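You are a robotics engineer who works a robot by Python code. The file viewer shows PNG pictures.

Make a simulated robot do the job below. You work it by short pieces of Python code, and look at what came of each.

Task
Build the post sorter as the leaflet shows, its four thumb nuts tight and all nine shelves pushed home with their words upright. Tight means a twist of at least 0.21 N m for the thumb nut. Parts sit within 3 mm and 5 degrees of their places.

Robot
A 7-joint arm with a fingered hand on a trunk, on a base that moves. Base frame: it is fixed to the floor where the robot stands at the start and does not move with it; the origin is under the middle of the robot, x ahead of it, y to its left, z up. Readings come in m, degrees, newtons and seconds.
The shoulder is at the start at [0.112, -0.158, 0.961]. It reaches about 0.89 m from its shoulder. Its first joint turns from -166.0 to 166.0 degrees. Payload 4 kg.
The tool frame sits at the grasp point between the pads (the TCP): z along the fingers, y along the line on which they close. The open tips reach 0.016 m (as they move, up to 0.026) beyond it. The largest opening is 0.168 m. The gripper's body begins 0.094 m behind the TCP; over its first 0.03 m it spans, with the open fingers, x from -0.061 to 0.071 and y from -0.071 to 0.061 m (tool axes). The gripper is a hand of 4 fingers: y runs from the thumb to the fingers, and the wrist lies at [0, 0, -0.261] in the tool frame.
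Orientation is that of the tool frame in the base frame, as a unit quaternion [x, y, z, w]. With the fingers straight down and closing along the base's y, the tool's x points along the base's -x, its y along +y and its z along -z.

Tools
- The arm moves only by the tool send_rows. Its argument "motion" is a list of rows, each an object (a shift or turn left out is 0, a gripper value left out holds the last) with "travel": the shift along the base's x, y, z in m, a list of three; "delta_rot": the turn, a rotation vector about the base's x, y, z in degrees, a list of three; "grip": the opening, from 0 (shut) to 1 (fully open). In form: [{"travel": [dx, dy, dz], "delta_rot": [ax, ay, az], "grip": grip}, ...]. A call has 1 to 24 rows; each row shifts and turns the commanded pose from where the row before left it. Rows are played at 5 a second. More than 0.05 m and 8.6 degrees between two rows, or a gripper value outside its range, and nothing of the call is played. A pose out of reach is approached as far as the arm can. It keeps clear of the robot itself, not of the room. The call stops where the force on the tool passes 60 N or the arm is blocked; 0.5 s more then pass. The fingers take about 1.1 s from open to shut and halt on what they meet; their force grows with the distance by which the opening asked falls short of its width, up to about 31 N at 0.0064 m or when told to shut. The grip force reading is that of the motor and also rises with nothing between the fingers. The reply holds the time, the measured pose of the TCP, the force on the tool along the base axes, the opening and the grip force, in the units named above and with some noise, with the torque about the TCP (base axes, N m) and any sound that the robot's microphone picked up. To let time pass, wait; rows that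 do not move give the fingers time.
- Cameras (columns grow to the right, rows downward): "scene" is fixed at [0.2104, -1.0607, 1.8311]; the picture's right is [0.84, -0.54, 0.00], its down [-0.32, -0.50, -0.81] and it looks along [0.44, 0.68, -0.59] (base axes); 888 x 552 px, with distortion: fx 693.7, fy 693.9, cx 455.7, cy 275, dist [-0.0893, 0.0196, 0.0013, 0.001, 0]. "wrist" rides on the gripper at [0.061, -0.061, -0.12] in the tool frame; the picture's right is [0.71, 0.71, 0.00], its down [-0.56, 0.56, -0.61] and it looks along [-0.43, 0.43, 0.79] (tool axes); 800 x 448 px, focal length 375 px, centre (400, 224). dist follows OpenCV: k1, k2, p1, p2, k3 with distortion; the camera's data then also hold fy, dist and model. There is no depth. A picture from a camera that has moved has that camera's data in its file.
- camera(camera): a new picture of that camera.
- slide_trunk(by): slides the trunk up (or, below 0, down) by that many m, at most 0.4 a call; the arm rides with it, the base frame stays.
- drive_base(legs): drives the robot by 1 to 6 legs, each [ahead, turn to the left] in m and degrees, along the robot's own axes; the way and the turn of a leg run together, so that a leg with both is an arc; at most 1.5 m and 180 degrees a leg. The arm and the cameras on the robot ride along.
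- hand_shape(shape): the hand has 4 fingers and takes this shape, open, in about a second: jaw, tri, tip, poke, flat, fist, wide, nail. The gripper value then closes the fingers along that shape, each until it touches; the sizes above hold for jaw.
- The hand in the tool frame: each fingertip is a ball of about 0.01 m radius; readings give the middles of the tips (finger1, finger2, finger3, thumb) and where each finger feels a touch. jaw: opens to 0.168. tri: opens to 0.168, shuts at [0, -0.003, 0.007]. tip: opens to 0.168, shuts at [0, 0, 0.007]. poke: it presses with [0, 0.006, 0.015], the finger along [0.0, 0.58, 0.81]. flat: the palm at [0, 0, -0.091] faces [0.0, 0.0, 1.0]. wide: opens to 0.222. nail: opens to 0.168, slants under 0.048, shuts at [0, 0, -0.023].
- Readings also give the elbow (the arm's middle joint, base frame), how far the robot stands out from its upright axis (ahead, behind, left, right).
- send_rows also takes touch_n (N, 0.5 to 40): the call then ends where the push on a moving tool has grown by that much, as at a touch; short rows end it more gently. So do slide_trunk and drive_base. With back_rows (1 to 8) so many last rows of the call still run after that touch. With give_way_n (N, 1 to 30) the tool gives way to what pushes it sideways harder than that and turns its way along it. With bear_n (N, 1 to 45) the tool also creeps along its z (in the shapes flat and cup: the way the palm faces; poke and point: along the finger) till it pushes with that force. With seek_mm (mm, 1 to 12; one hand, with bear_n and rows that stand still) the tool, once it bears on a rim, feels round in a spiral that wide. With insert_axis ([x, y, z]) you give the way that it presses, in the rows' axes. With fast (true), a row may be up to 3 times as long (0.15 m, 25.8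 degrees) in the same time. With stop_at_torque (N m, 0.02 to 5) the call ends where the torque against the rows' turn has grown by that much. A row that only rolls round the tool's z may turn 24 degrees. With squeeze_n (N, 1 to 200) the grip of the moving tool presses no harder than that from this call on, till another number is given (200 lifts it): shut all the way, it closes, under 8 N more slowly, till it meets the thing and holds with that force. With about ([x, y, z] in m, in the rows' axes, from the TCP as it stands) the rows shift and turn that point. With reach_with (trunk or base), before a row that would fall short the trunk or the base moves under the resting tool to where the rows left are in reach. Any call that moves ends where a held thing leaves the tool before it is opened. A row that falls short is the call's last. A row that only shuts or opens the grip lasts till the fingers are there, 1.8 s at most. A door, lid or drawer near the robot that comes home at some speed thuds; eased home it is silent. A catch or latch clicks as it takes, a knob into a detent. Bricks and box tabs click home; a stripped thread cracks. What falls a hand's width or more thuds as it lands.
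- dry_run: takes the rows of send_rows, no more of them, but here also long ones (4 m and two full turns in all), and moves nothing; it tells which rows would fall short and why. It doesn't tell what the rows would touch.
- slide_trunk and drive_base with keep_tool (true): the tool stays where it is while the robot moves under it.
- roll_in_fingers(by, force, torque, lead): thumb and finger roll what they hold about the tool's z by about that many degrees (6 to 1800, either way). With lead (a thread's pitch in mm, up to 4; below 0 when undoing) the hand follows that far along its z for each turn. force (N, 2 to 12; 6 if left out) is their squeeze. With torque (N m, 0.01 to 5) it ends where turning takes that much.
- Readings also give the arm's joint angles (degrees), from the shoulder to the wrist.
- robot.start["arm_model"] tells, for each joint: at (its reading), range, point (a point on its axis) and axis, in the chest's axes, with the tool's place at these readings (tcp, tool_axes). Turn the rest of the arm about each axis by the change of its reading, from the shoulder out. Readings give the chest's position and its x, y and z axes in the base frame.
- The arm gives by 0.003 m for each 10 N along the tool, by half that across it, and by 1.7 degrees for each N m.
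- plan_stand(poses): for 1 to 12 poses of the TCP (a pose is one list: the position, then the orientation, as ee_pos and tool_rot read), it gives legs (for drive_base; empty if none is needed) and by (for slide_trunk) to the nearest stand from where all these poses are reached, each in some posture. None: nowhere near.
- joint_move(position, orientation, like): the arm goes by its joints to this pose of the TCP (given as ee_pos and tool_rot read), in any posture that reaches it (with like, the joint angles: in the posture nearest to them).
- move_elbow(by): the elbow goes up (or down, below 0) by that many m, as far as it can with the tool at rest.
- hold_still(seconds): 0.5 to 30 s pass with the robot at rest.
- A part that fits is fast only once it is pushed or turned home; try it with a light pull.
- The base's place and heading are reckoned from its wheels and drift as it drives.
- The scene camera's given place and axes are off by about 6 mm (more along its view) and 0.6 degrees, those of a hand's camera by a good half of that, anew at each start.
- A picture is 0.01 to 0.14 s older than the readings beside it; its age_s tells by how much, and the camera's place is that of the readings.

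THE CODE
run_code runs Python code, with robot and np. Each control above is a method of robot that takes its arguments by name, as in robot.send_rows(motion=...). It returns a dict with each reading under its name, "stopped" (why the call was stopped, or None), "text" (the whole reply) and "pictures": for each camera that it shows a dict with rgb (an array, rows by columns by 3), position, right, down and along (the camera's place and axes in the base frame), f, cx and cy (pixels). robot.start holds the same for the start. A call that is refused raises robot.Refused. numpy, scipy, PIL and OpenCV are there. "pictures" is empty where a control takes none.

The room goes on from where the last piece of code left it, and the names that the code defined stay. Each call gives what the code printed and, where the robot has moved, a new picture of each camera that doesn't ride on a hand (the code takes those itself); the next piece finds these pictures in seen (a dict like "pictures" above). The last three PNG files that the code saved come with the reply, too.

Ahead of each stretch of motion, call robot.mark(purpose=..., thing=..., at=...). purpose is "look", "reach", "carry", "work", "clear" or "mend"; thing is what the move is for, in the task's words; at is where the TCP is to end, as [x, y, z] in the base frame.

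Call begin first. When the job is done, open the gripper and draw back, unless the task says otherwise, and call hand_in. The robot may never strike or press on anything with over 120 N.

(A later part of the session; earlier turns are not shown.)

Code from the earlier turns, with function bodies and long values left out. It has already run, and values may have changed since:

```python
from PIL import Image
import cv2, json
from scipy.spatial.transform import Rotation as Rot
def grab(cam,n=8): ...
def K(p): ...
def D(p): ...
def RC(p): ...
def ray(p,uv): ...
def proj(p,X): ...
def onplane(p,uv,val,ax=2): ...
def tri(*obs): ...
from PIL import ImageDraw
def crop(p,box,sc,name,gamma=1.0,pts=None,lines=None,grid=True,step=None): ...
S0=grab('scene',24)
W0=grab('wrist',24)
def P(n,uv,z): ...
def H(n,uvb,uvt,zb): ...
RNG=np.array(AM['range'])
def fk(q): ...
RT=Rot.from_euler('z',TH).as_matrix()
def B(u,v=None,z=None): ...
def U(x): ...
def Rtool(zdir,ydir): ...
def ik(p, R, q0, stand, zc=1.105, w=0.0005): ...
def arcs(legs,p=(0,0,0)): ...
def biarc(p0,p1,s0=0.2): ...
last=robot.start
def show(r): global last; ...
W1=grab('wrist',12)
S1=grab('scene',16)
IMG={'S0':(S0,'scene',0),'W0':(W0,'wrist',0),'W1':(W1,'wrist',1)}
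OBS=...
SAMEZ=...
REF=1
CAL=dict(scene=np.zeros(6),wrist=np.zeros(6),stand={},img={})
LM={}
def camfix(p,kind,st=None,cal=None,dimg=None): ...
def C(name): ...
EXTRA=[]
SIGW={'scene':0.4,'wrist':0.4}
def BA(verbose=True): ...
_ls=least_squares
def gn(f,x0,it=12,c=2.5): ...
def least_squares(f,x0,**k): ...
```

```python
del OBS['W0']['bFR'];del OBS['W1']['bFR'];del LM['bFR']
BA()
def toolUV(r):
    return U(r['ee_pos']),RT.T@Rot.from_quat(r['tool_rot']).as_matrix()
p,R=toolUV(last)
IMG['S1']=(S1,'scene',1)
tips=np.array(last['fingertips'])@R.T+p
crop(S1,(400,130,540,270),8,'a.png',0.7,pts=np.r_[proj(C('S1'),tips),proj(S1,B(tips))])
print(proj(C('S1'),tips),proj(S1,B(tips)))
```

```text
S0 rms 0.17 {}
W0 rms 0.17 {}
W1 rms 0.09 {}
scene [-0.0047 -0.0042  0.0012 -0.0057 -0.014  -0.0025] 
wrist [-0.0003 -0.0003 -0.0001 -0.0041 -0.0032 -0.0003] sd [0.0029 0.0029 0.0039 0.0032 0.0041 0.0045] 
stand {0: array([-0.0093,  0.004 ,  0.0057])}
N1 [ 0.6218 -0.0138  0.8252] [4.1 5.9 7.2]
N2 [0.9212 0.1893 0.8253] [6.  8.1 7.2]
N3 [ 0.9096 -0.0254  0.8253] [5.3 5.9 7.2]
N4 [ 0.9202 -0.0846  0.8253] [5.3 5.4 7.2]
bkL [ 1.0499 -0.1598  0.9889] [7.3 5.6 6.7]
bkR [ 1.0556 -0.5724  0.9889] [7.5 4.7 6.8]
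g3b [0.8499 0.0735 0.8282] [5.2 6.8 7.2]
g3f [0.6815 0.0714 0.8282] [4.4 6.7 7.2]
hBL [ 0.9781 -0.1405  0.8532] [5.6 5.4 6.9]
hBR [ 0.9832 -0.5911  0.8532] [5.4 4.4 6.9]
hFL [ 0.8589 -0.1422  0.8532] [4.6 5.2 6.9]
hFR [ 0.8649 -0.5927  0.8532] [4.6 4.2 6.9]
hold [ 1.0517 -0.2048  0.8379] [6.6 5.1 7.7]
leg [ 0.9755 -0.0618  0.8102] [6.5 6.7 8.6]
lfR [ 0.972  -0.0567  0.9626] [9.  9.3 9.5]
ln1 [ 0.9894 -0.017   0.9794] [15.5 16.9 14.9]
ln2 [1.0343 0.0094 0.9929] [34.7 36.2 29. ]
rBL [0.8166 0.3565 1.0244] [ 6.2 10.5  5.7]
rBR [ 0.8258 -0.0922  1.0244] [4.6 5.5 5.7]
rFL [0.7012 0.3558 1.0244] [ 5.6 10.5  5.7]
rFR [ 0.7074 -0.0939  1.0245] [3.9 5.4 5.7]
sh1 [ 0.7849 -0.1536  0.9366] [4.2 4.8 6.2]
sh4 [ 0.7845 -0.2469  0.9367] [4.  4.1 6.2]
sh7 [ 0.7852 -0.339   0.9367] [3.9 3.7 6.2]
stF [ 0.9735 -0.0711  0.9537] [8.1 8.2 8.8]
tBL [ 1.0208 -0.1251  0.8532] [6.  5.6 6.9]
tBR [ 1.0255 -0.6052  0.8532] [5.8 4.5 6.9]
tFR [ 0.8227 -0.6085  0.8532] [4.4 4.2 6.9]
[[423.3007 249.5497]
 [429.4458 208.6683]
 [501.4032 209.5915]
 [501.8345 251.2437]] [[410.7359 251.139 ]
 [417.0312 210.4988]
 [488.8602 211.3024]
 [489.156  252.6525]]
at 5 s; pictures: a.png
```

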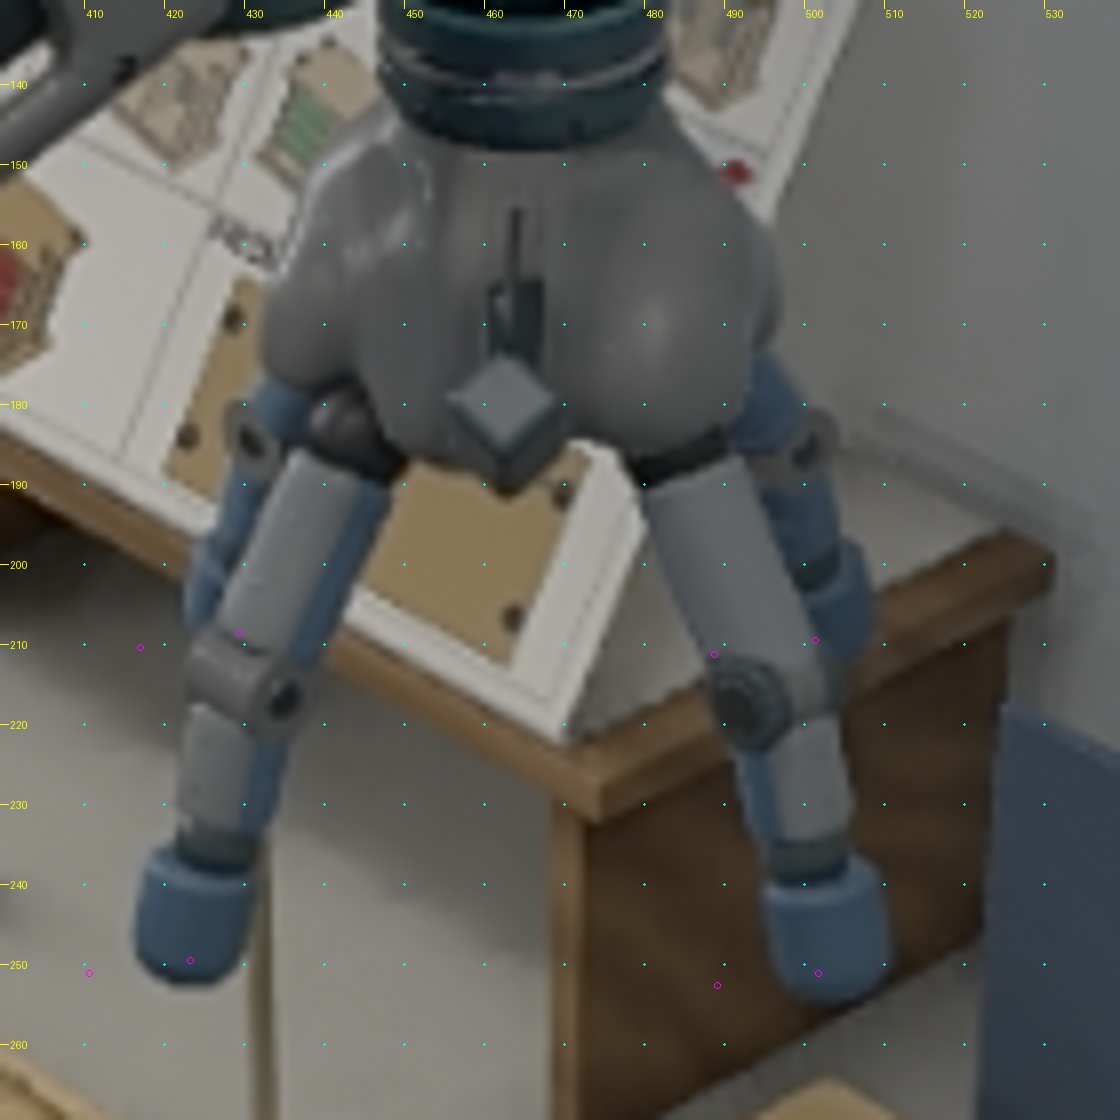

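```python
def armpts(r):
    _,_,pts=fk(np.array(r['joint angles']));return U(pts@np.array(r['chest axes'])+r['chest position'])
pts=armpts(last);print(pts)
a=np.linspace(0,2*np.pi,40);L=[]
for z in (0.96,0.99,1.02):
    L.append(proj(C('S1'),np.c_[pts[1,0]+0.06*np.cos(a),pts[1,1]+0.06*np.sin(a),0*a+z]))
L.append(proj(C('S1'),np.c_[pts[0,0]+0.07*np.cos(a),pts[0,1]+0.07*np.sin(a),0*a+0.942]))
crop(S1,(220,260,440,460),7,'a.png',0.55,lines=L)
crop(S1,(220,260,440,460),7,'b.png',0.55)
```

```text
[[ 0.4614 -0.1438  0.9423]
 [ 0.5164 -0.3003  1.0223]
 [ 0.5165 -0.3003  1.1021]
 [ 0.443  -0.294   1.3562]
 [ 0.6429 -0.3113  1.4322]
 [ 0.7162 -0.3175  1.4466]
 [ 0.7162 -0.3175  1.3766]]
at 5 s; pictures: a.png, b.png
```

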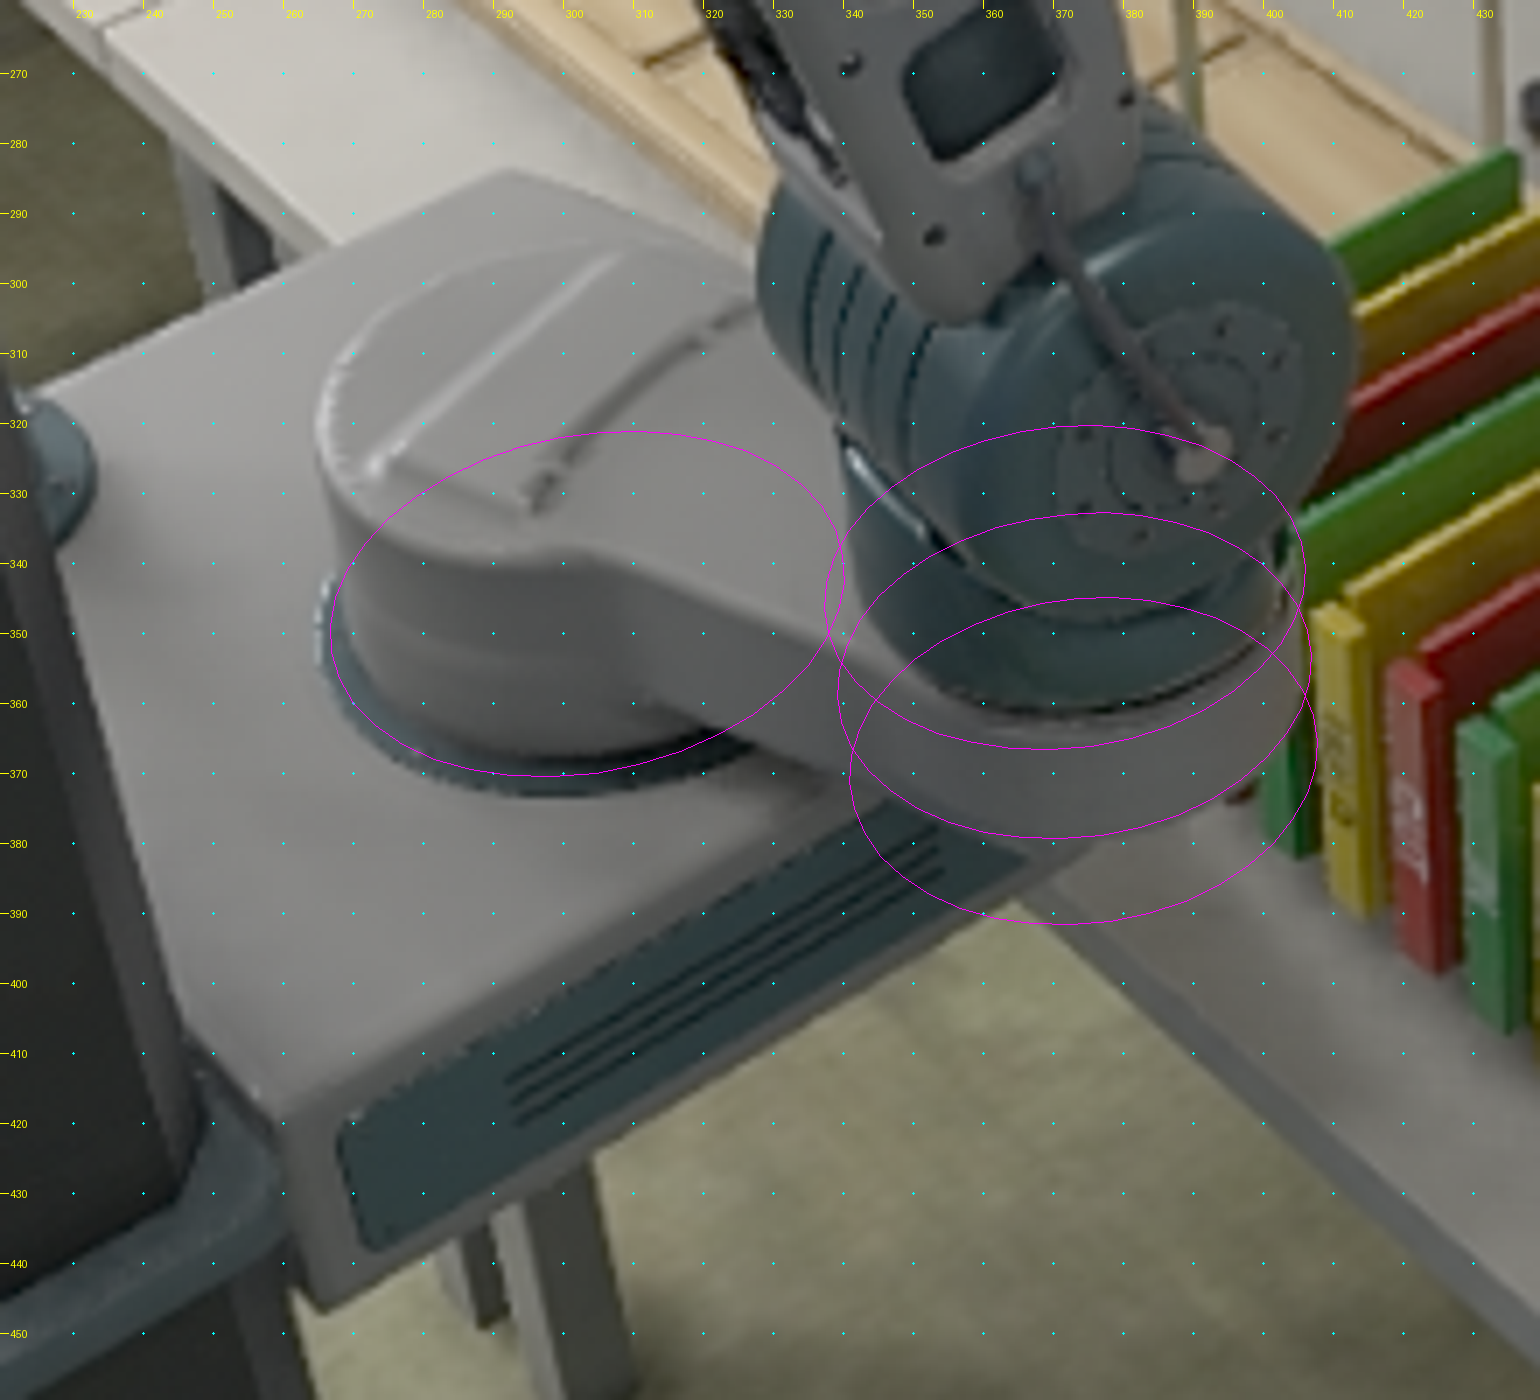

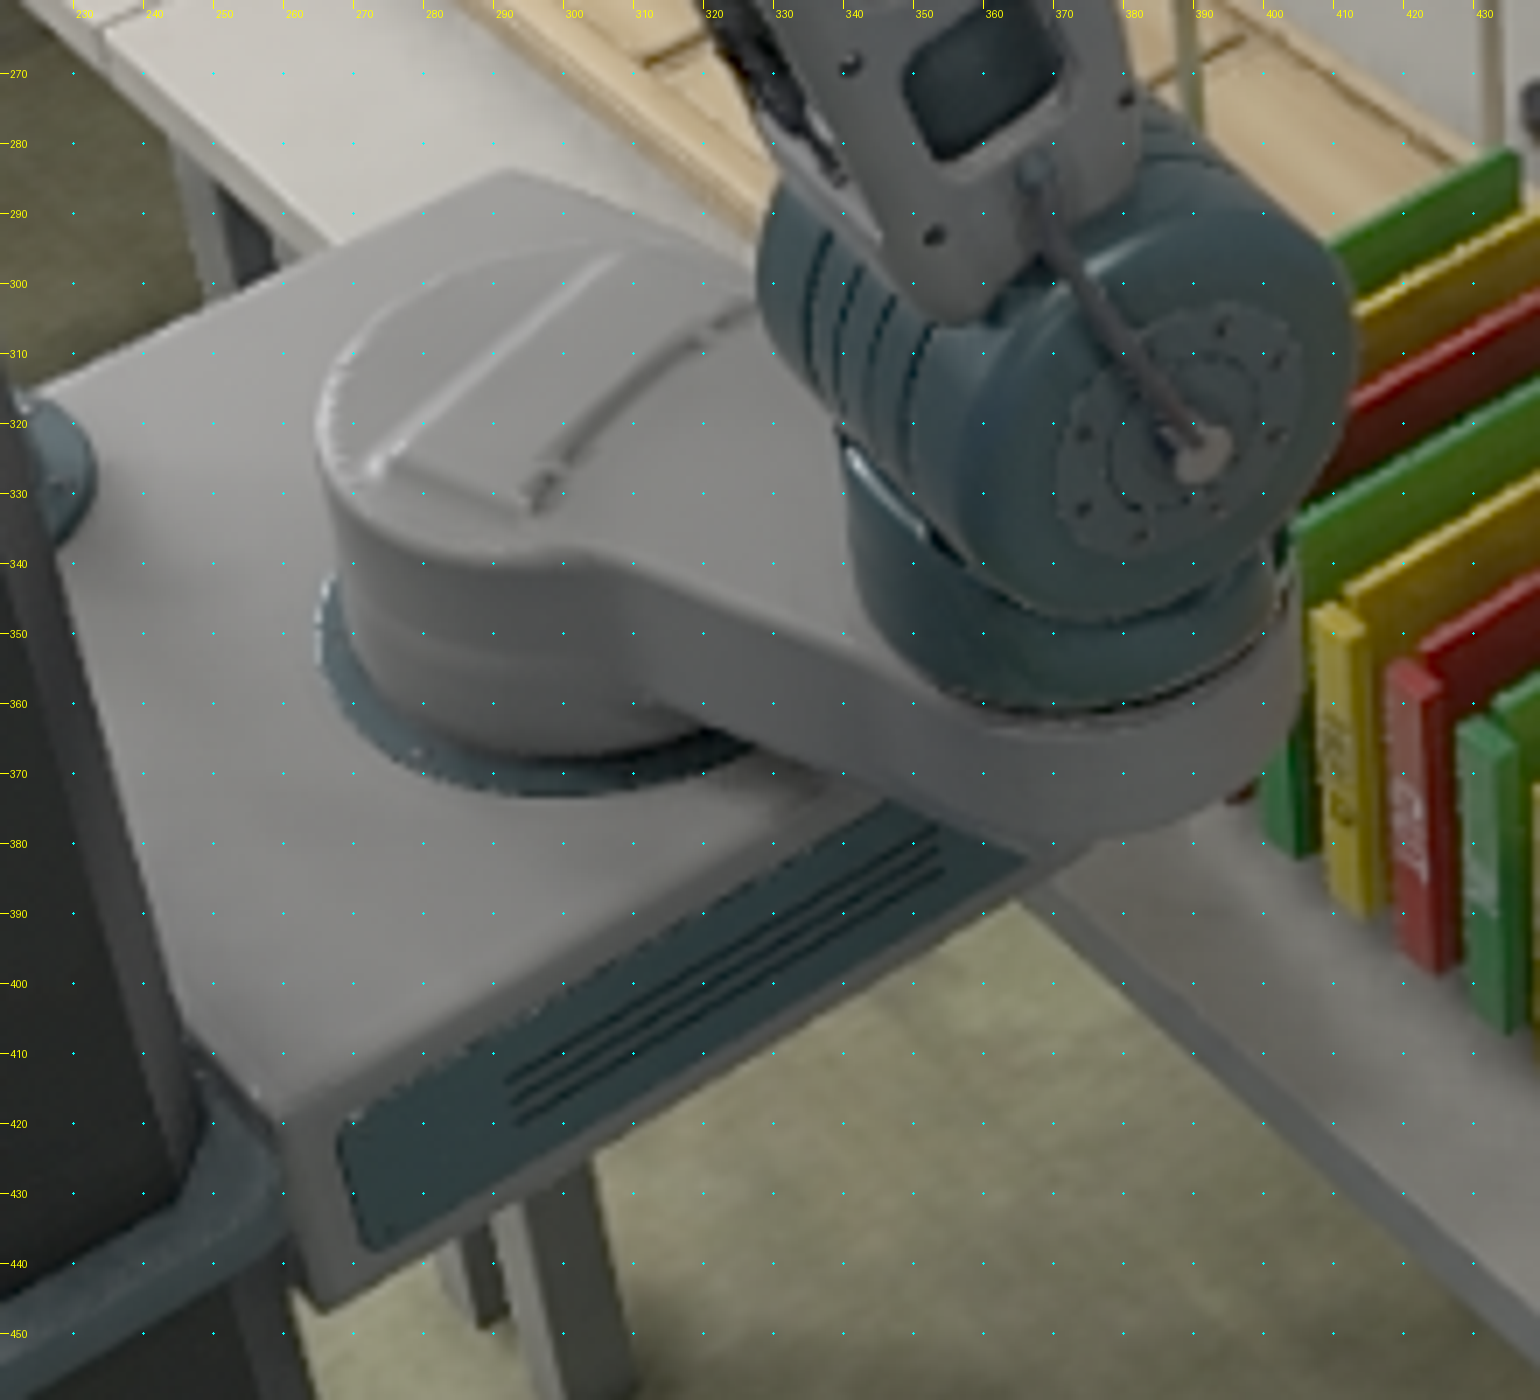

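```python
from scipy.spatial.transform import Slerp
def rv(R): return np.degrees(Rot.from_matrix(R).as_rotvec())
def RV(v): return Rot.from_rotvec(np.array(v,float),degrees=True).as_matrix()
CMD={}
def sync(r=None):
    p,R=toolUV(r or last);CMD['p']=p;CMD['R']=R
def plan(wps,v=0.04,w=7.5,blend=0.04,acc=2.5,endslow=True,start=None):
    # wps: list of (p,R or None,grip or None); returns list of poses
    P=[np.array((start or CMD)['p'])];Rs=[(start or CMD)['R']];G=[CMD.get('g',1.0)]
    for q in wps:
        q=list(q)+[None]*(3-len(q))
        P.append(P[-1] if q[0] is None else np.array(q[0],float));Rs.append(Rs[-1] if q[1] is None else q[1]);G.append(G[-1] if q[2] is None else q[2])
    P=np.array(P)
    d=np.array([max(np.linalg.norm(P[i+1]-P[i])/v,np.linalg.norm(rv(Rs[i+1]@Rs[i].T))/w,1e-3) for i in range(len(P)-1)])
    s=np.r_[0,np.cumsum(d)];T=s[-1];sl=Slerp(s,Rot.from_matrix(np.array(Rs)))
    n=max(1,int(np.ceil(T+ (acc*0.8 if T>1 else 0))))
    while True:
        k=np.arange(n)+0.5;sp=np.minimum(1,np.minimum((k+0.3)/acc,((n-k)+0.3)/acc if endslow else 1))
        if sp.sum()>=T-1e-9: break
        n+=1
    t=np.cumsum(sp)/sp.sum()*T
    def pos(x):
        p=np.array([np.interp(x,s,P[:,j]) for j in range(3)])
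        for i in range(1,len(P)-1):
            b=min(blend/v,d[i-1]/2,d[i]/2)
            if abs(x-s[i])<b:
                a=(P[i]-P[i-1])/d[i-1];c=(P[i+1]-P[i])/d[i];p=p+(c-a)*(b-abs(x-s[i]))**2/(4*b)
        return p
    return [(pos(x),sl(min(x,T)).as_matrix(),float(np.interp(x,s,G))) for x in t]
def torows(poses,p0=None,R0=None,grip=True):
    p=CMD['p'] if p0 is None else p0;R=CMD['R'] if R0 is None else R0;rows=[];g0=CMD.get('g',1.0)
    for q,S,g in poses:
        row=dict(travel=B(q-p).tolist(),delta_rot=B(rv(S@R.T)).tolist())
        if grip and abs(g-g0)>1e-6: row['grip']=float(np.clip(g,0,1));g0=g
        rows.append(row);p,R=q,S
    return rows
def err(r):
    p,R=toolUV(r);print('   meas-cmd mm',((p-CMD['p'])*1000).round(1),'deg',rv(R@CMD['R'].T).round(2))
def run(poses,extra=(),**kw):
    rows=torows(poses)+list(extra);r=None
    nch=int(np.ceil(len(rows)/24));sz=int(np.ceil(len(rows)/nch))
    for i in range(0,len(rows),sz):
        r=robot.send_rows(motion=rows[i:i+sz],**kw)
        if r['stopped']: break
    show(r)
    if poses:
        CMD['p'],CMD['R'],CMD['g']=poses[-1]
    for e in extra:
        if 'grip' in e: CMD['g']=e['grip']
    err(r)
    tx=[l for l in r['text'].split('\n') if l.split(':')[0] not in('clock','ee_pos','tool_rot','contact_force','torque','gripper_width','grip_force','shape','fingertips','joint angles','elbow','trunk travel left (down, up)','robot x, y, heading','stands out','chest position','chest axes')]
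    if tx: print('   >>',tx)
    if r['stopped']: sync(r)
    return r
def go(wps,extra=(),pk={},**kw): return run(plan(wps,**pk),extra,**kw)
def dry(wps,**pk):
    P=[];p,R=CMD['p'],CMD['R']
    for q in wps:
        q=list(q)+[None]*(3-len(q));p=p if q[0] is None else np.array(q[0],float);R=R if q[1] is None else q[1];P.append((p,R,CMD.get('g',1)))
    r=robot.dry_run(motion=torows(P));print(r['text']);return r
def mark(purpose,thing,at): robot.mark(purpose=purpose,thing=thing,at=B(at).round(4).tolist())
def GW(w): return float(np.clip(w/0.168,0,1))
def Rcam(camdir,zdir=(0,0,-1)):
    # tool with camera on side camdir (45 deg roll)
    z=np.array(zdir,float);z/=np.linalg.norm(z);c=np.array(camdir,float);c-=z*(c@z);c/=np.linalg.norm(c)
    s=np.cross(z,c);x=(c+s)/2**.5;y=(s-c)/2**.5;return np.c_[x,y,z]
STAND=2
def snap(name,n=10,st=None):
    p=grab('wrist',n);IMG[name]=(p,'wrist',STAND if st is None else st);p['tool']=toolUV(last);p['cmd']=(CMD['p'].copy(),CMD['R'].copy());return p
mark('reach','thumb nut behind the base',[0.677,-0.319,1.184])
r=robot.drive_base(legs=[[-0.04,0]]);show(r);print(r['robot x, y, heading']);sync();CMD['g']=1.0
print(onplane(C('S0'),(260,287),0.807),onplane(C('S0'),(493,494),0.807))
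RN=Rcam([0,-1,0],[np.sin(np.radians(7)),0,-np.cos(np.radians(7))])
dry([([0.80,0.0,1.13],Rcam([-0.3,-1,0])),([0.90,0.189,0.99],RN),([0.921,0.189,0.826],RN),([0.90,0.189,1.0],RN),([0.6,0.25,1.0],RN),([0.595,0.27,0.826],RN),([0.595,0.1,0.826],RN)])
dry([([1.053,-0.366,1.05],Rcam([-1,0,0])),([1.053,-0.366,0.96],None),([1.053,-0.366,1.02],None)])
```

```text
t 6.3 stop None uvz [ 0.6782 -0.3183  1.1849] F [-0.5 -1.   0.6] T [ 0.05 -0.03  0.  ] w 0.1679 gf 0.0 q [71.3, -65.7, -24.0, 102.9, -0.1, 101.1, -95.4] chest z 1.1008
[0.3783, -0.0804, 10.2]
[0.5576 0.2507 0.807 ] [ 0.5673 -0.5604  0.807 ]
would fall short: row 7 (row 7: the arm would meet the robot's body; short by 0.026 m and 0.0 degrees; the last pose is in reach with the trunk moved by -0.15 m; with reach_with the robot looks for a place from which the rows are in reach)
fingertips at the last pose, as now bent (base frame): [[0.517, 0.122, 0.812], [0.496, 0.251, 0.812], [0.624, 0.273, 0.828], [0.646, 0.143, 0.828]]
every row is in reach
fingertips at the last pose, as now bent (base frame): [[1.023, -0.133, 1.014], [1.153, -0.111, 1.014], [1.174, -0.241, 1.014], [1.045, -0.262, 1.014]]
at 6 s; pictures: scene
```

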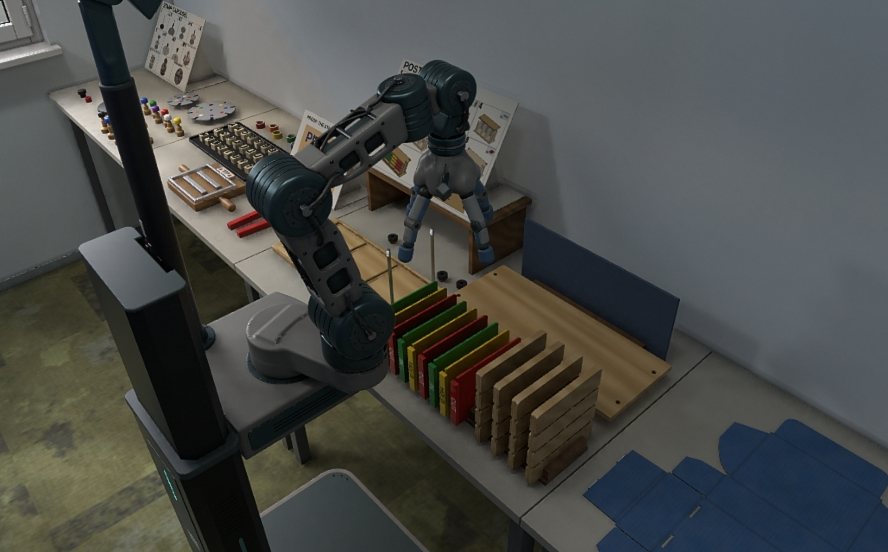

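```python
snap('W2')
def tilt(a,az=0):
    a=np.radians(a);az=np.radians(az);return np.array([np.sin(a)*np.cos(az),np.sin(a)*np.sin(az),-np.cos(a)])
mark('reach','thumb nut behind the base',[0.921,0.189,0.826])
r=go([([0.81,0.14,1.17],Rcam([-1,0,0],tilt(12)))])
p=snap('W3')
crop(p,(0,0,800,448),2,'a.png',0.7)
crop(p,(260,230,540,400),5.6,'b.png',0.8,grid=False)
```

```text
t 10.6 stop None uvz [0.8118 0.1402 1.1733] F [ 0.5 -0.5 -0.8] T [-0.   -0.01 -0.03] w 0.1679 gf 0.1 q [-86.3, 78.3, 17.0, 60.4, -65.7, 92.0, 29.3] chest z 1.0996
   meas-cmd mm [1.8 0.2 3.3] deg [ 0.08  0.09 -0.2 ]
   >> ["joints allow a turn about the tool's z of: [190.0, -220.0]"]
at 11 s; pictures: scene, a.png, b.png
```

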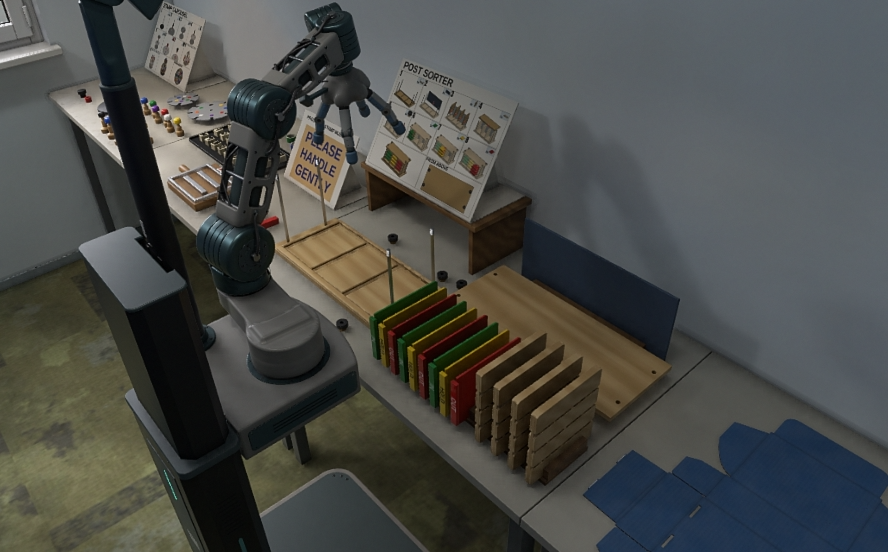

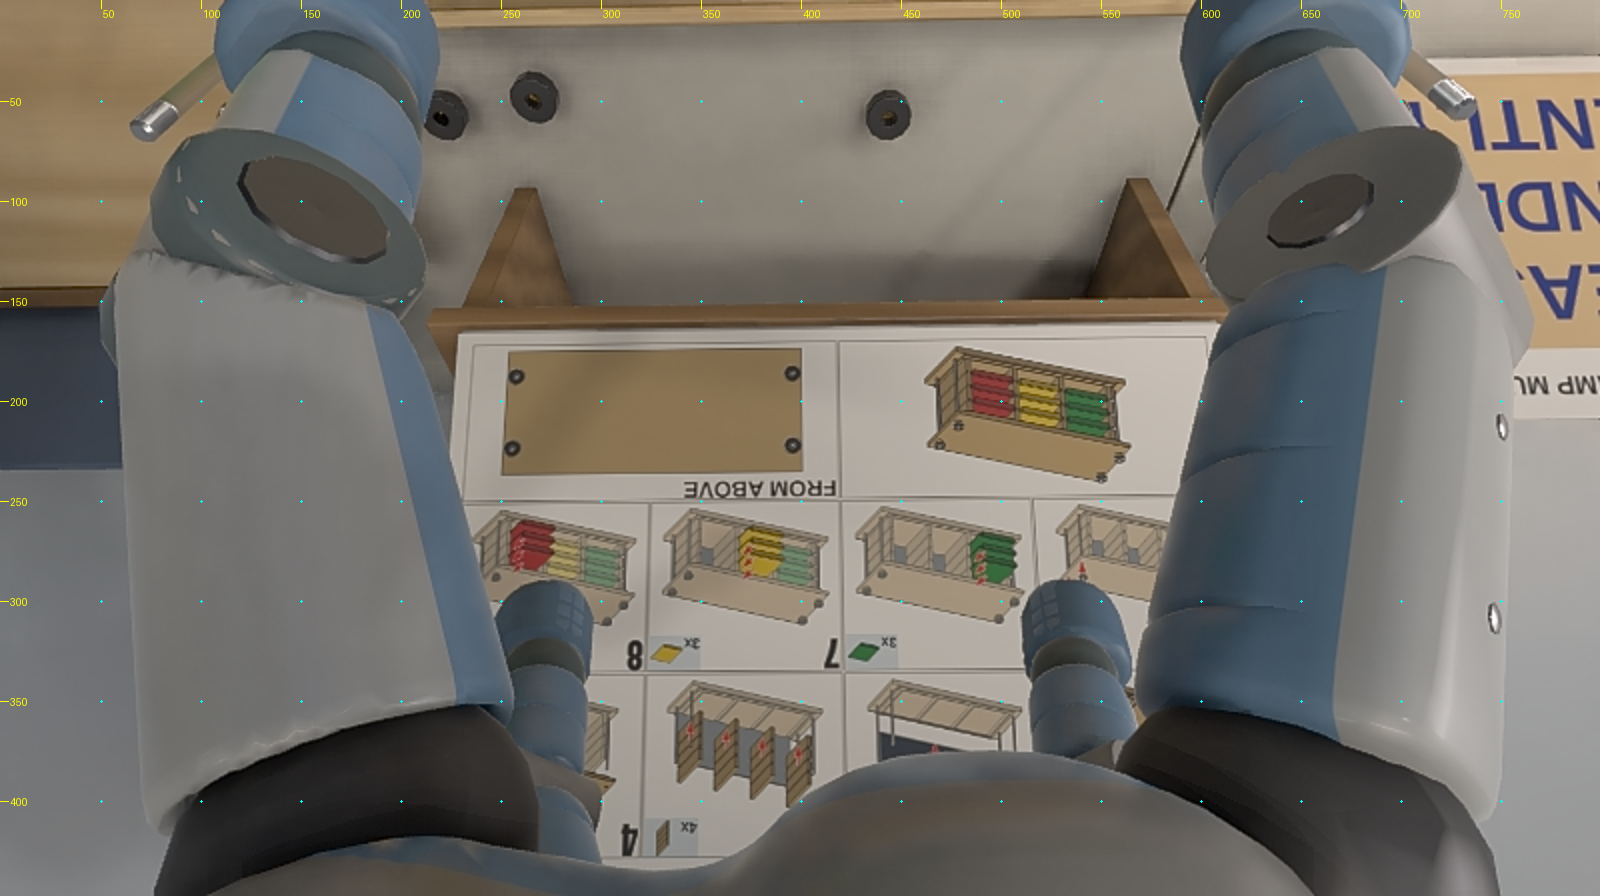

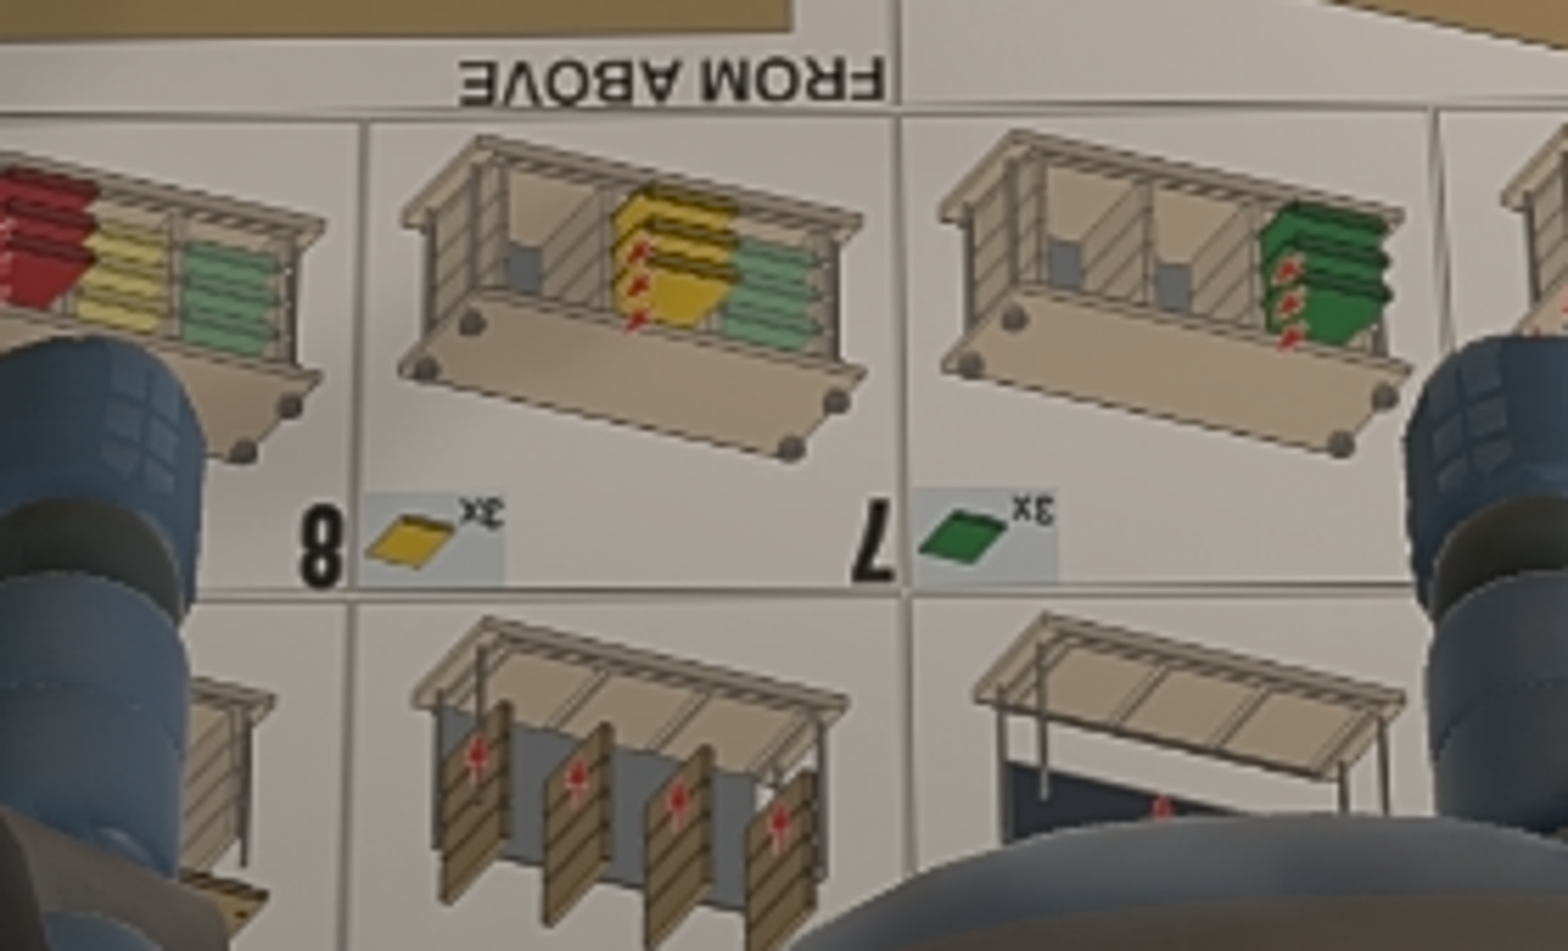

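```python
def sheet(name,items,out='a.png',half=14,sc=11,gamma=0.7,cols=5,p=None):
    # items: dict label->pixel ; tiles around each pixel
    p=p or IMG[name][0];tiles=[]
    for k,uv in items.items():
        u,v=int(round(uv[0])),int(round(uv[1]))
        crop(p,(u-half,v-half,u+half,v+half),sc,'_t.png',gamma,pts=[uv],step=5)
        t=Image.open('_t.png').copy();ImageDraw.Draw(t).text((t.width//2-20,t.height-14),f'{k} {uv[0]:.1f},{uv[1]:.1f}',fill=(255,0,0));tiles.append(t)
    import os;os.remove('_t.png')
    w=tiles[0].width+4;rows=(len(tiles)+cols-1)//cols
    im=Image.new('RGB',(w*min(cols,len(tiles)),w*rows),(255,255,255))
    for i,t in enumerate(tiles): im.paste(t,(w*(i%cols),w*(i//cols)))
    im.save(out)
def pred(name,names): 
    c=C(name);return {n:proj(c,LM[n]) for n in names}
print(pred('W3',['N2','N3','N4','rBR','rBL','stF','leg','lfR','ln1','ln2']))
sheet('W3',dict(N2=(443.5,58),N3=(266,49),N4=(221,58.5),rBR=(71,64),rBL=(731,53),stF=(213,162),leg=(256,93),lfR=(228,167),ln1=(257.5,187.5),ln2=(255.5,223.5)))
```

```text
{'N2': array([444.2322,  57.5764]), 'N3': array([265.6533,  48.8283]), 'N4': array([219.6431,  57.7683]), 'rBR': array([66.5323, 62.9502]), 'rBL': array([733.5137,  46.4704]), 'stF': array([213.7989, 160.7992]), 'leg': array([255.1208,  92.3202]), 'lfR': array([223.7893, 165.0919]), 'ln1': array([261.0201, 187.2975]), 'ln2': array([292.028 , 223.0061])}
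at 11 s; pictures: a.png
```

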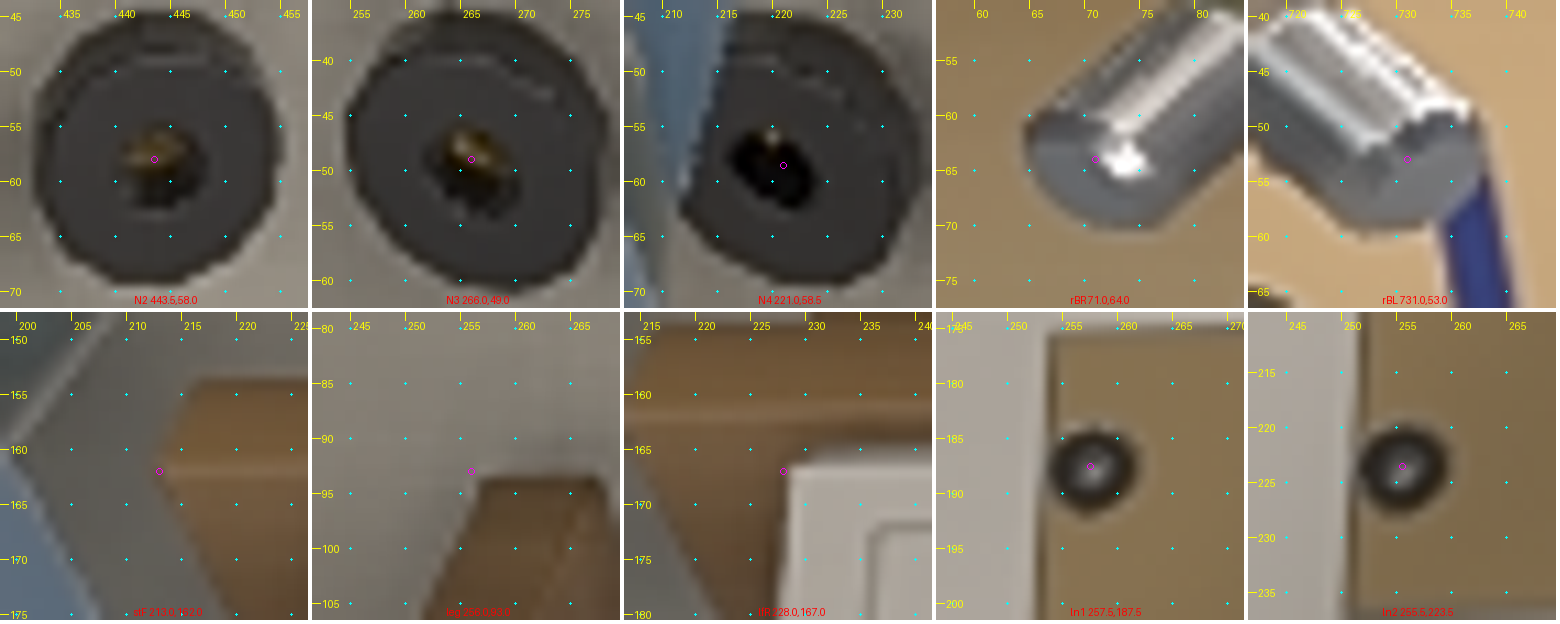

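```python
OBS['W3']=dict(N2=(444.0,58.7),N3=(266.3,49.5),N4=(220.1,58.5),rBR=(70.8,64.8),rBL=(730.5,53.8),stF=(212.6,161.8),leg=(256.6,93.5),lfR=(228.5,166.4),ln1=(257.7,187.7),ln2=(255.5,223.8))
def track(src,dst,names,h=7,s=5):
    # carry landmarks from picture src to dst by warping with their horizontal plane
    a=IMG[src][0]['rgb'].mean(2).astype(np.float32);b=IMG[dst][0]['rgb'].mean(2).astype(np.float32);ca,cb=C(src),C(dst);out={}
    for n in names:
        X=onplane(ca,OBS[src][n],LM[n][2]);c=proj(cb,X)
        if not(h+s<c[0]<b.shape[1]-h-s and h+s<c[1]<b.shape[0]-h-s): continue
        up=4;g=np.arange(-h*up,h*up+1)/up;G=np.stack(np.meshgrid(g,g),-1)+c
        m=proj(ca,onplane(cb,G.reshape(-1,2),X[2])).reshape(G.shape).astype(np.float32)
        t=cv2.remap(a,m[...,0],m[...,1],cv2.INTER_CUBIC)
        g=np.arange(-(h+s)*up,(h+s)*up+1)/up;G=(np.stack(np.meshgrid(g,g),-1)+c).astype(np.float32)
        w=cv2.remap(b,G[...,0],G[...,1],cv2.INTER_CUBIC)
        M=cv2.matchTemplate(w,t,cv2.TM_CCOEFF_NORMED);_,mx,_,l=cv2.minMaxLoc(M)
        if mx>0.9: out[n]=tuple((c+np.array(l)/up-s).round(2))
    return out
REF=2
OBS['W2']=track('W1','W2',[n for n in OBS['W1'] if n not in('g3b','g3f')],h=5);print(OBS['W2'])
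BA()
```

```text
{'N1': (np.float64(575.12), np.float64(163.06)), 'N2': (np.float64(489.04), np.float64(318.3)), 'N3': (np.float64(422.11), np.float64(260.33)), 'hBL': (np.float64(345.0), np.float64(256.6)), 'hFL': (np.float64(395.67), np.float64(215.73)), 'hBR': (np.float64(36.36), np.float64(48.49)), 'tBL': (np.float64(335.82), np.float64(274.31)), 'rBR': (np.float64(444.96), np.float64(312.35)), 'stF': (np.float64(374.84), np.float64(324.65)), 'leg': (np.float64(381.8), np.float64(262.32)), 'lfR': (np.float64(381.97), np.float64(333.17)), 'ln1': (np.float64(391.96), np.float64(358.6)), 'ln2': (np.float64(382.52), np.float64(384.45)), 'hold': (np.float64(288.46), np.float64(252.96))}
S0 rms 0.21 {}
W0 rms 0.15 {}
W1 rms 0.11 {}
W3 rms 0.14 {}
W2 rms 0.15 {}
scene [-0.0063 -0.0018 -0.0025 -0.0046 -0.0113 -0.0011] 
wrist [-0.0014 -0.     -0.0002 -0.0055 -0.0028  0.0008] sd [0.0024 0.0027 0.0032 0.0023 0.0027 0.0033] 
stand {0: array([-0.0109,  0.0026,  0.0046]), 1: array([ 0.0005, -0.0015, -0.0017])}
N1 [ 0.6234 -0.0146  0.8239] [3.1 3.  4.4]
N2 [0.9244 0.1888 0.824 ] [2.7 2.7 4.4]
N3 [ 0.9122 -0.0264  0.8238] [2.2 2.1 4.4]
N4 [ 0.9227 -0.086   0.8239] [2.1 2.  4.4]
bkL [ 1.0519 -0.1625  0.9888] [4.7 3.2 5.4]
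bkR [ 1.0561 -0.5762  0.9888] [5.  3.2 5.5]
g3b [0.8525 0.0726 0.8271] [2.7 2.7 4.5]
g3f [0.6835 0.0708 0.8272] [3.  3.2 4.5]
hBL [ 0.9806 -0.1426  0.8522] [2.3 2.  4.7]
hBR [ 0.9843 -0.5943  0.8522] [2.3 2.6 4.6]
hFL [ 0.8611 -0.144   0.8522] [2.3 2.3 4.7]
hFR [ 0.8654 -0.5957  0.8522] [2.7 2.8 4.7]
hold [ 1.0538 -0.2076  0.8377] [3.2 2.1 5.5]
leg [ 0.9796 -0.0622  0.8074] [2.  2.  4.6]
lfR [ 0.9776 -0.0554  0.9589] [1.9 1.9 4. ]
ln1 [ 0.9897 -0.0212  0.9809] [2.  1.9 4. ]
ln2 [ 1.0095 -0.021   1.0153] [1.9 1.9 3.9]
rBL [0.8229 0.3589 1.0229] [3.2 3.5 3.7]
rBR [ 0.8284 -0.0926  1.0229] [2.1 2.  3.7]
rFL [0.7049 0.3577 1.0229] [3.8 4.6 3.7]
rFR [ 0.7092 -0.0943  1.023 ] [2.5 2.4 3.7]
sh1 [ 0.7866 -0.1553  0.9359] [2.4 2.4 4.3]
sh4 [ 0.786  -0.2489  0.9359] [2.3 2.2 4.3]
sh7 [ 0.7864 -0.3413  0.9359] [2.3 2.1 4.3]
stF [ 0.9751 -0.0736  0.9541] [1.9 1.9 4. ]
tBL [ 1.0237 -0.127   0.8522] [2.4 2.  4.7]
tBR [ 1.0266 -0.6086  0.8522] [2.4 2.6 4.7]
tFR [ 0.823  -0.6115  0.8522] [2.7 2.8 4.7]
at 11 s; pictures: none, as the robot has not moved
```

```python
RN=Rcam([-1,0,0],tilt(7));zN=RN[:,2]
def nutgrasp(n,R): 
    # TCP so that the tips' middles are 6 mm under the nut's top
    return np.array(n)+[0,0,-0.006]-R[:,2]*0.011
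g=nutgrasp(LM['N2'],RN)
r=go([(g-zN*0.16,RN,GW(0.075)),(g-zN*0.06,RN,GW(0.055))])
print(r['fingertips'])
p=snap('W4');crop(p,(0,0,800,448),2,'a.png',0.7,pts=proj(C('W4'),LM['N2']))
```

```text
t 13.3 stop None uvz [0.9109 0.19   0.9058] F [0.1 0.8 0.1] T [-0.01  0.02  0.01] w 0.0536 gf 0.0 q [-87.7, 76.9, 80.9, 2.9, -84.2, 91.2, 50.7] chest z 1.0991
   meas-cmd mm [-4.8  1.2 17.4] deg [-0.07  0.85 -0.07]
   >> ['out of reach, approached as far as the arm can: row 10 (row 10: joint 4, 5 at its end (1 is at the shoulder); short by 0.015 m and 1.0 degrees)', "joints allow a turn about the tool's z of: [140.0, -220.0]"]
[[0.0337, 0.0002, 0.0051], [0.0005, 0.0332, 0.005], [-0.034, 0.0002, 0.0046], [-0.0005, -0.033, 0.006]]
at 13 s; pictures: scene, a.png
```

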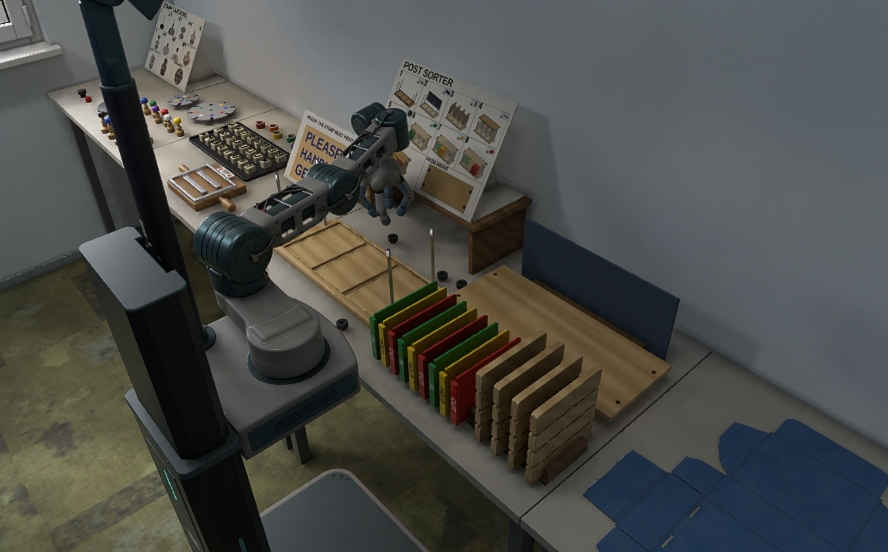

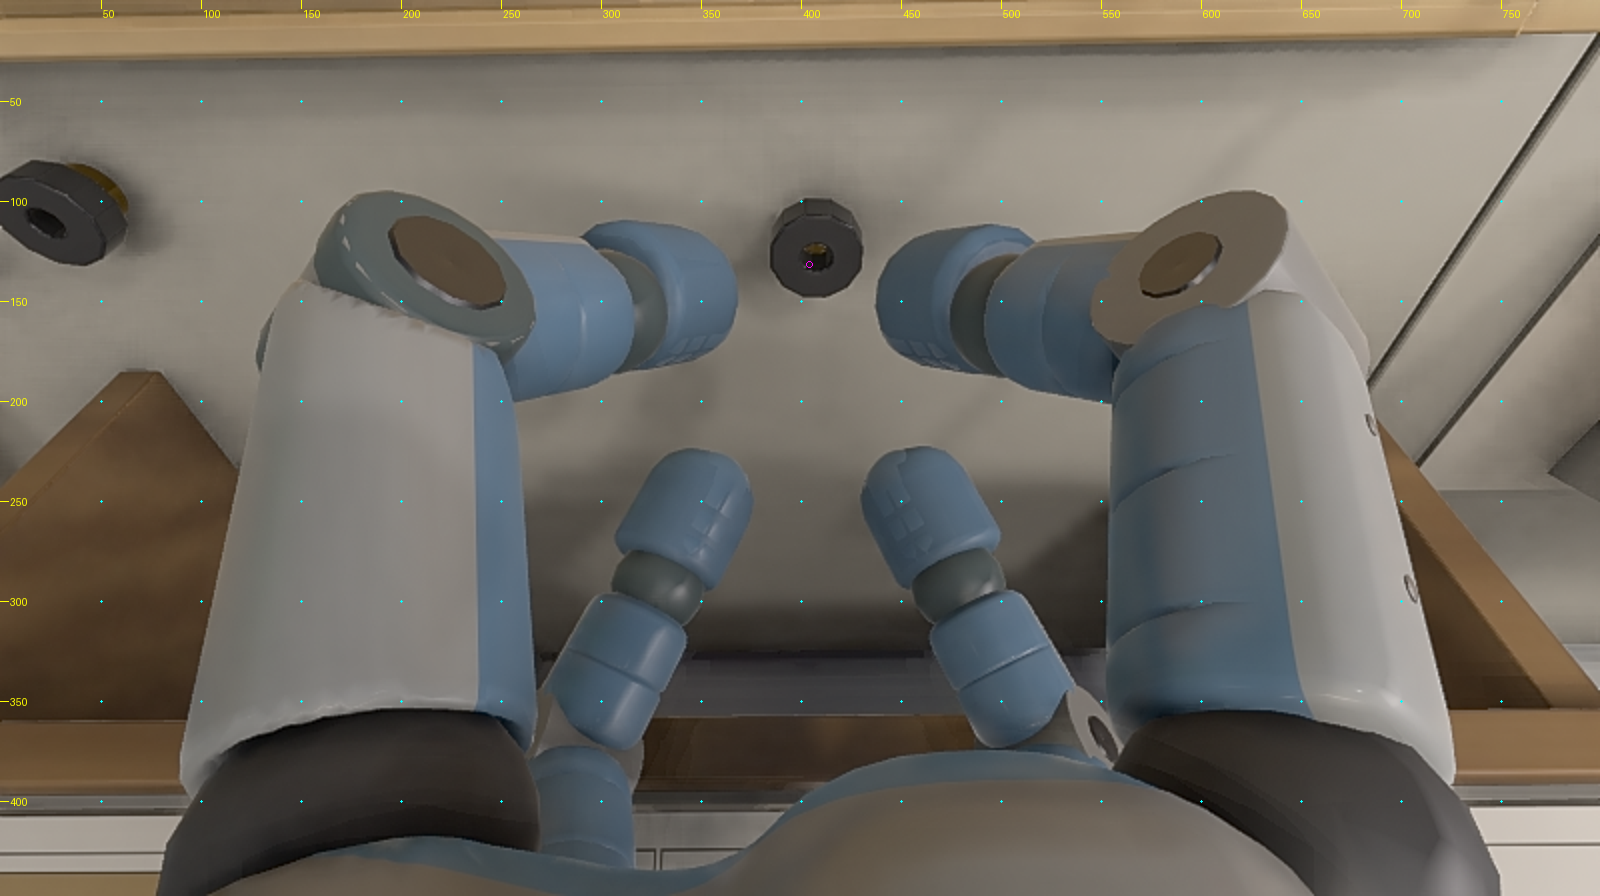

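```python
d=robot.dry_run(motion=[dict(travel=[0,0,0.03])]);print(d)
def chest(r=None):
    r=r or last;return U(r['chest position']),RT.T@np.array(r['chest axes']).T
def fkU(q,r=None):
    c,Rc=chest(r);p,R,pts=fk(q);return Rc@p+c,Rc@R,pts@Rc.T+c
def jac(q):
    p,R,_=fkU(q);J=np.zeros((6,7))
    for i in range(7):
        dq=np.zeros(7);dq[i]=0.01;p2,R2,_=fkU(q+dq);J[:,i]=np.r_[p2-p,0.3*np.radians(rv(R2@R.T))]/0.01
    return J
def solve(q,p,R,it=30,fix=None):
    q=np.array(q,float)
    for k in range(it):
        a,b,_=fkU(q);e=np.r_[p-a,0.3*np.radians(rv(R@b.T))]
        if np.linalg.norm(e)<1e-5: break
        J=jac(q)
        if fix is not None: J[:,fix]=0
        dq=J.T@np.linalg.solve(J@J.T+1e-9*np.eye(6),e);q+=dq*min(1,8/np.abs(dq).max())
    return q,np.linalg.norm(e)
def manifold(q,step=6,n=40):
    q=np.array(q,float);p,R,_=fkU(q)
    for sg in (1,-1):
        x=q.copy();t0=None;print('dir',sg)
        for k in range(n):
            t=np.linalg.svd(jac(x))[2][-1]
            if t0 is None: t=t*sg*np.sign(t[0])
            elif t@t0<0: t=-t
            t0=t;x,e=solve(x+t*step,p,R)
            if k%2==0: print(x.round(0),'elbow',fkU(x)[2][3].round(3))
            if (x<RNG[:,0]-3).any() or (x>RNG[:,1]+3).any(): break
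q=np.array(last['joint angles']);print(fkU(q)[0],toolUV(last)[0],fkU(q)[2][3]);manifold(q,n=50)
```

```text
{'stopped': None, 'text': 'every row is in reach\nfingertips at the last pose, as now bent (base frame): [[0.842, 0.357, 0.927], [0.889, 0.364, 0.932], [0.897, 0.317, 0.932], [0.85, 0.309, 0.926]]', 'every row is in reach': '', 'fingertips at the last pose, as now bent (base frame)': [[0.842, 0.357, 0.927], [0.889, 0.364, 0.932], [0.897, 0.317, 0.932], [0.85, 0.309, 0.926]], 'pictures': {}}
[0.9098 0.1899 0.9052] [0.9109 0.19   0.9058] [0.6868 0.0744 1.1051]
dir 1
[-86.  75.  81.   3. -88.  91.  55.] elbow [0.692 0.075 1.106]
dir -1
[-89.  79.  81.   3. -80.  91.  47.] elbow [0.682 0.074 1.104]
[-93.  82.  81.   2. -73.  91.  39.] elbow [0.672 0.074 1.102]
[-96.  85.  82.   1. -64.  91.  31.] elbow [0.663 0.075 1.101]
[-99.  87.  82.   1. -56.  92.  24.] elbow [0.654 0.076 1.098]
[-101.   89.   83.   -0.  -48.   92.   16.] elbow [0.646 0.078 1.096]
[-104.   90.   84.   -2.  -39.   92.    8.] elbow [0.639 0.081 1.092]
at 13 s; pictures: scene
```

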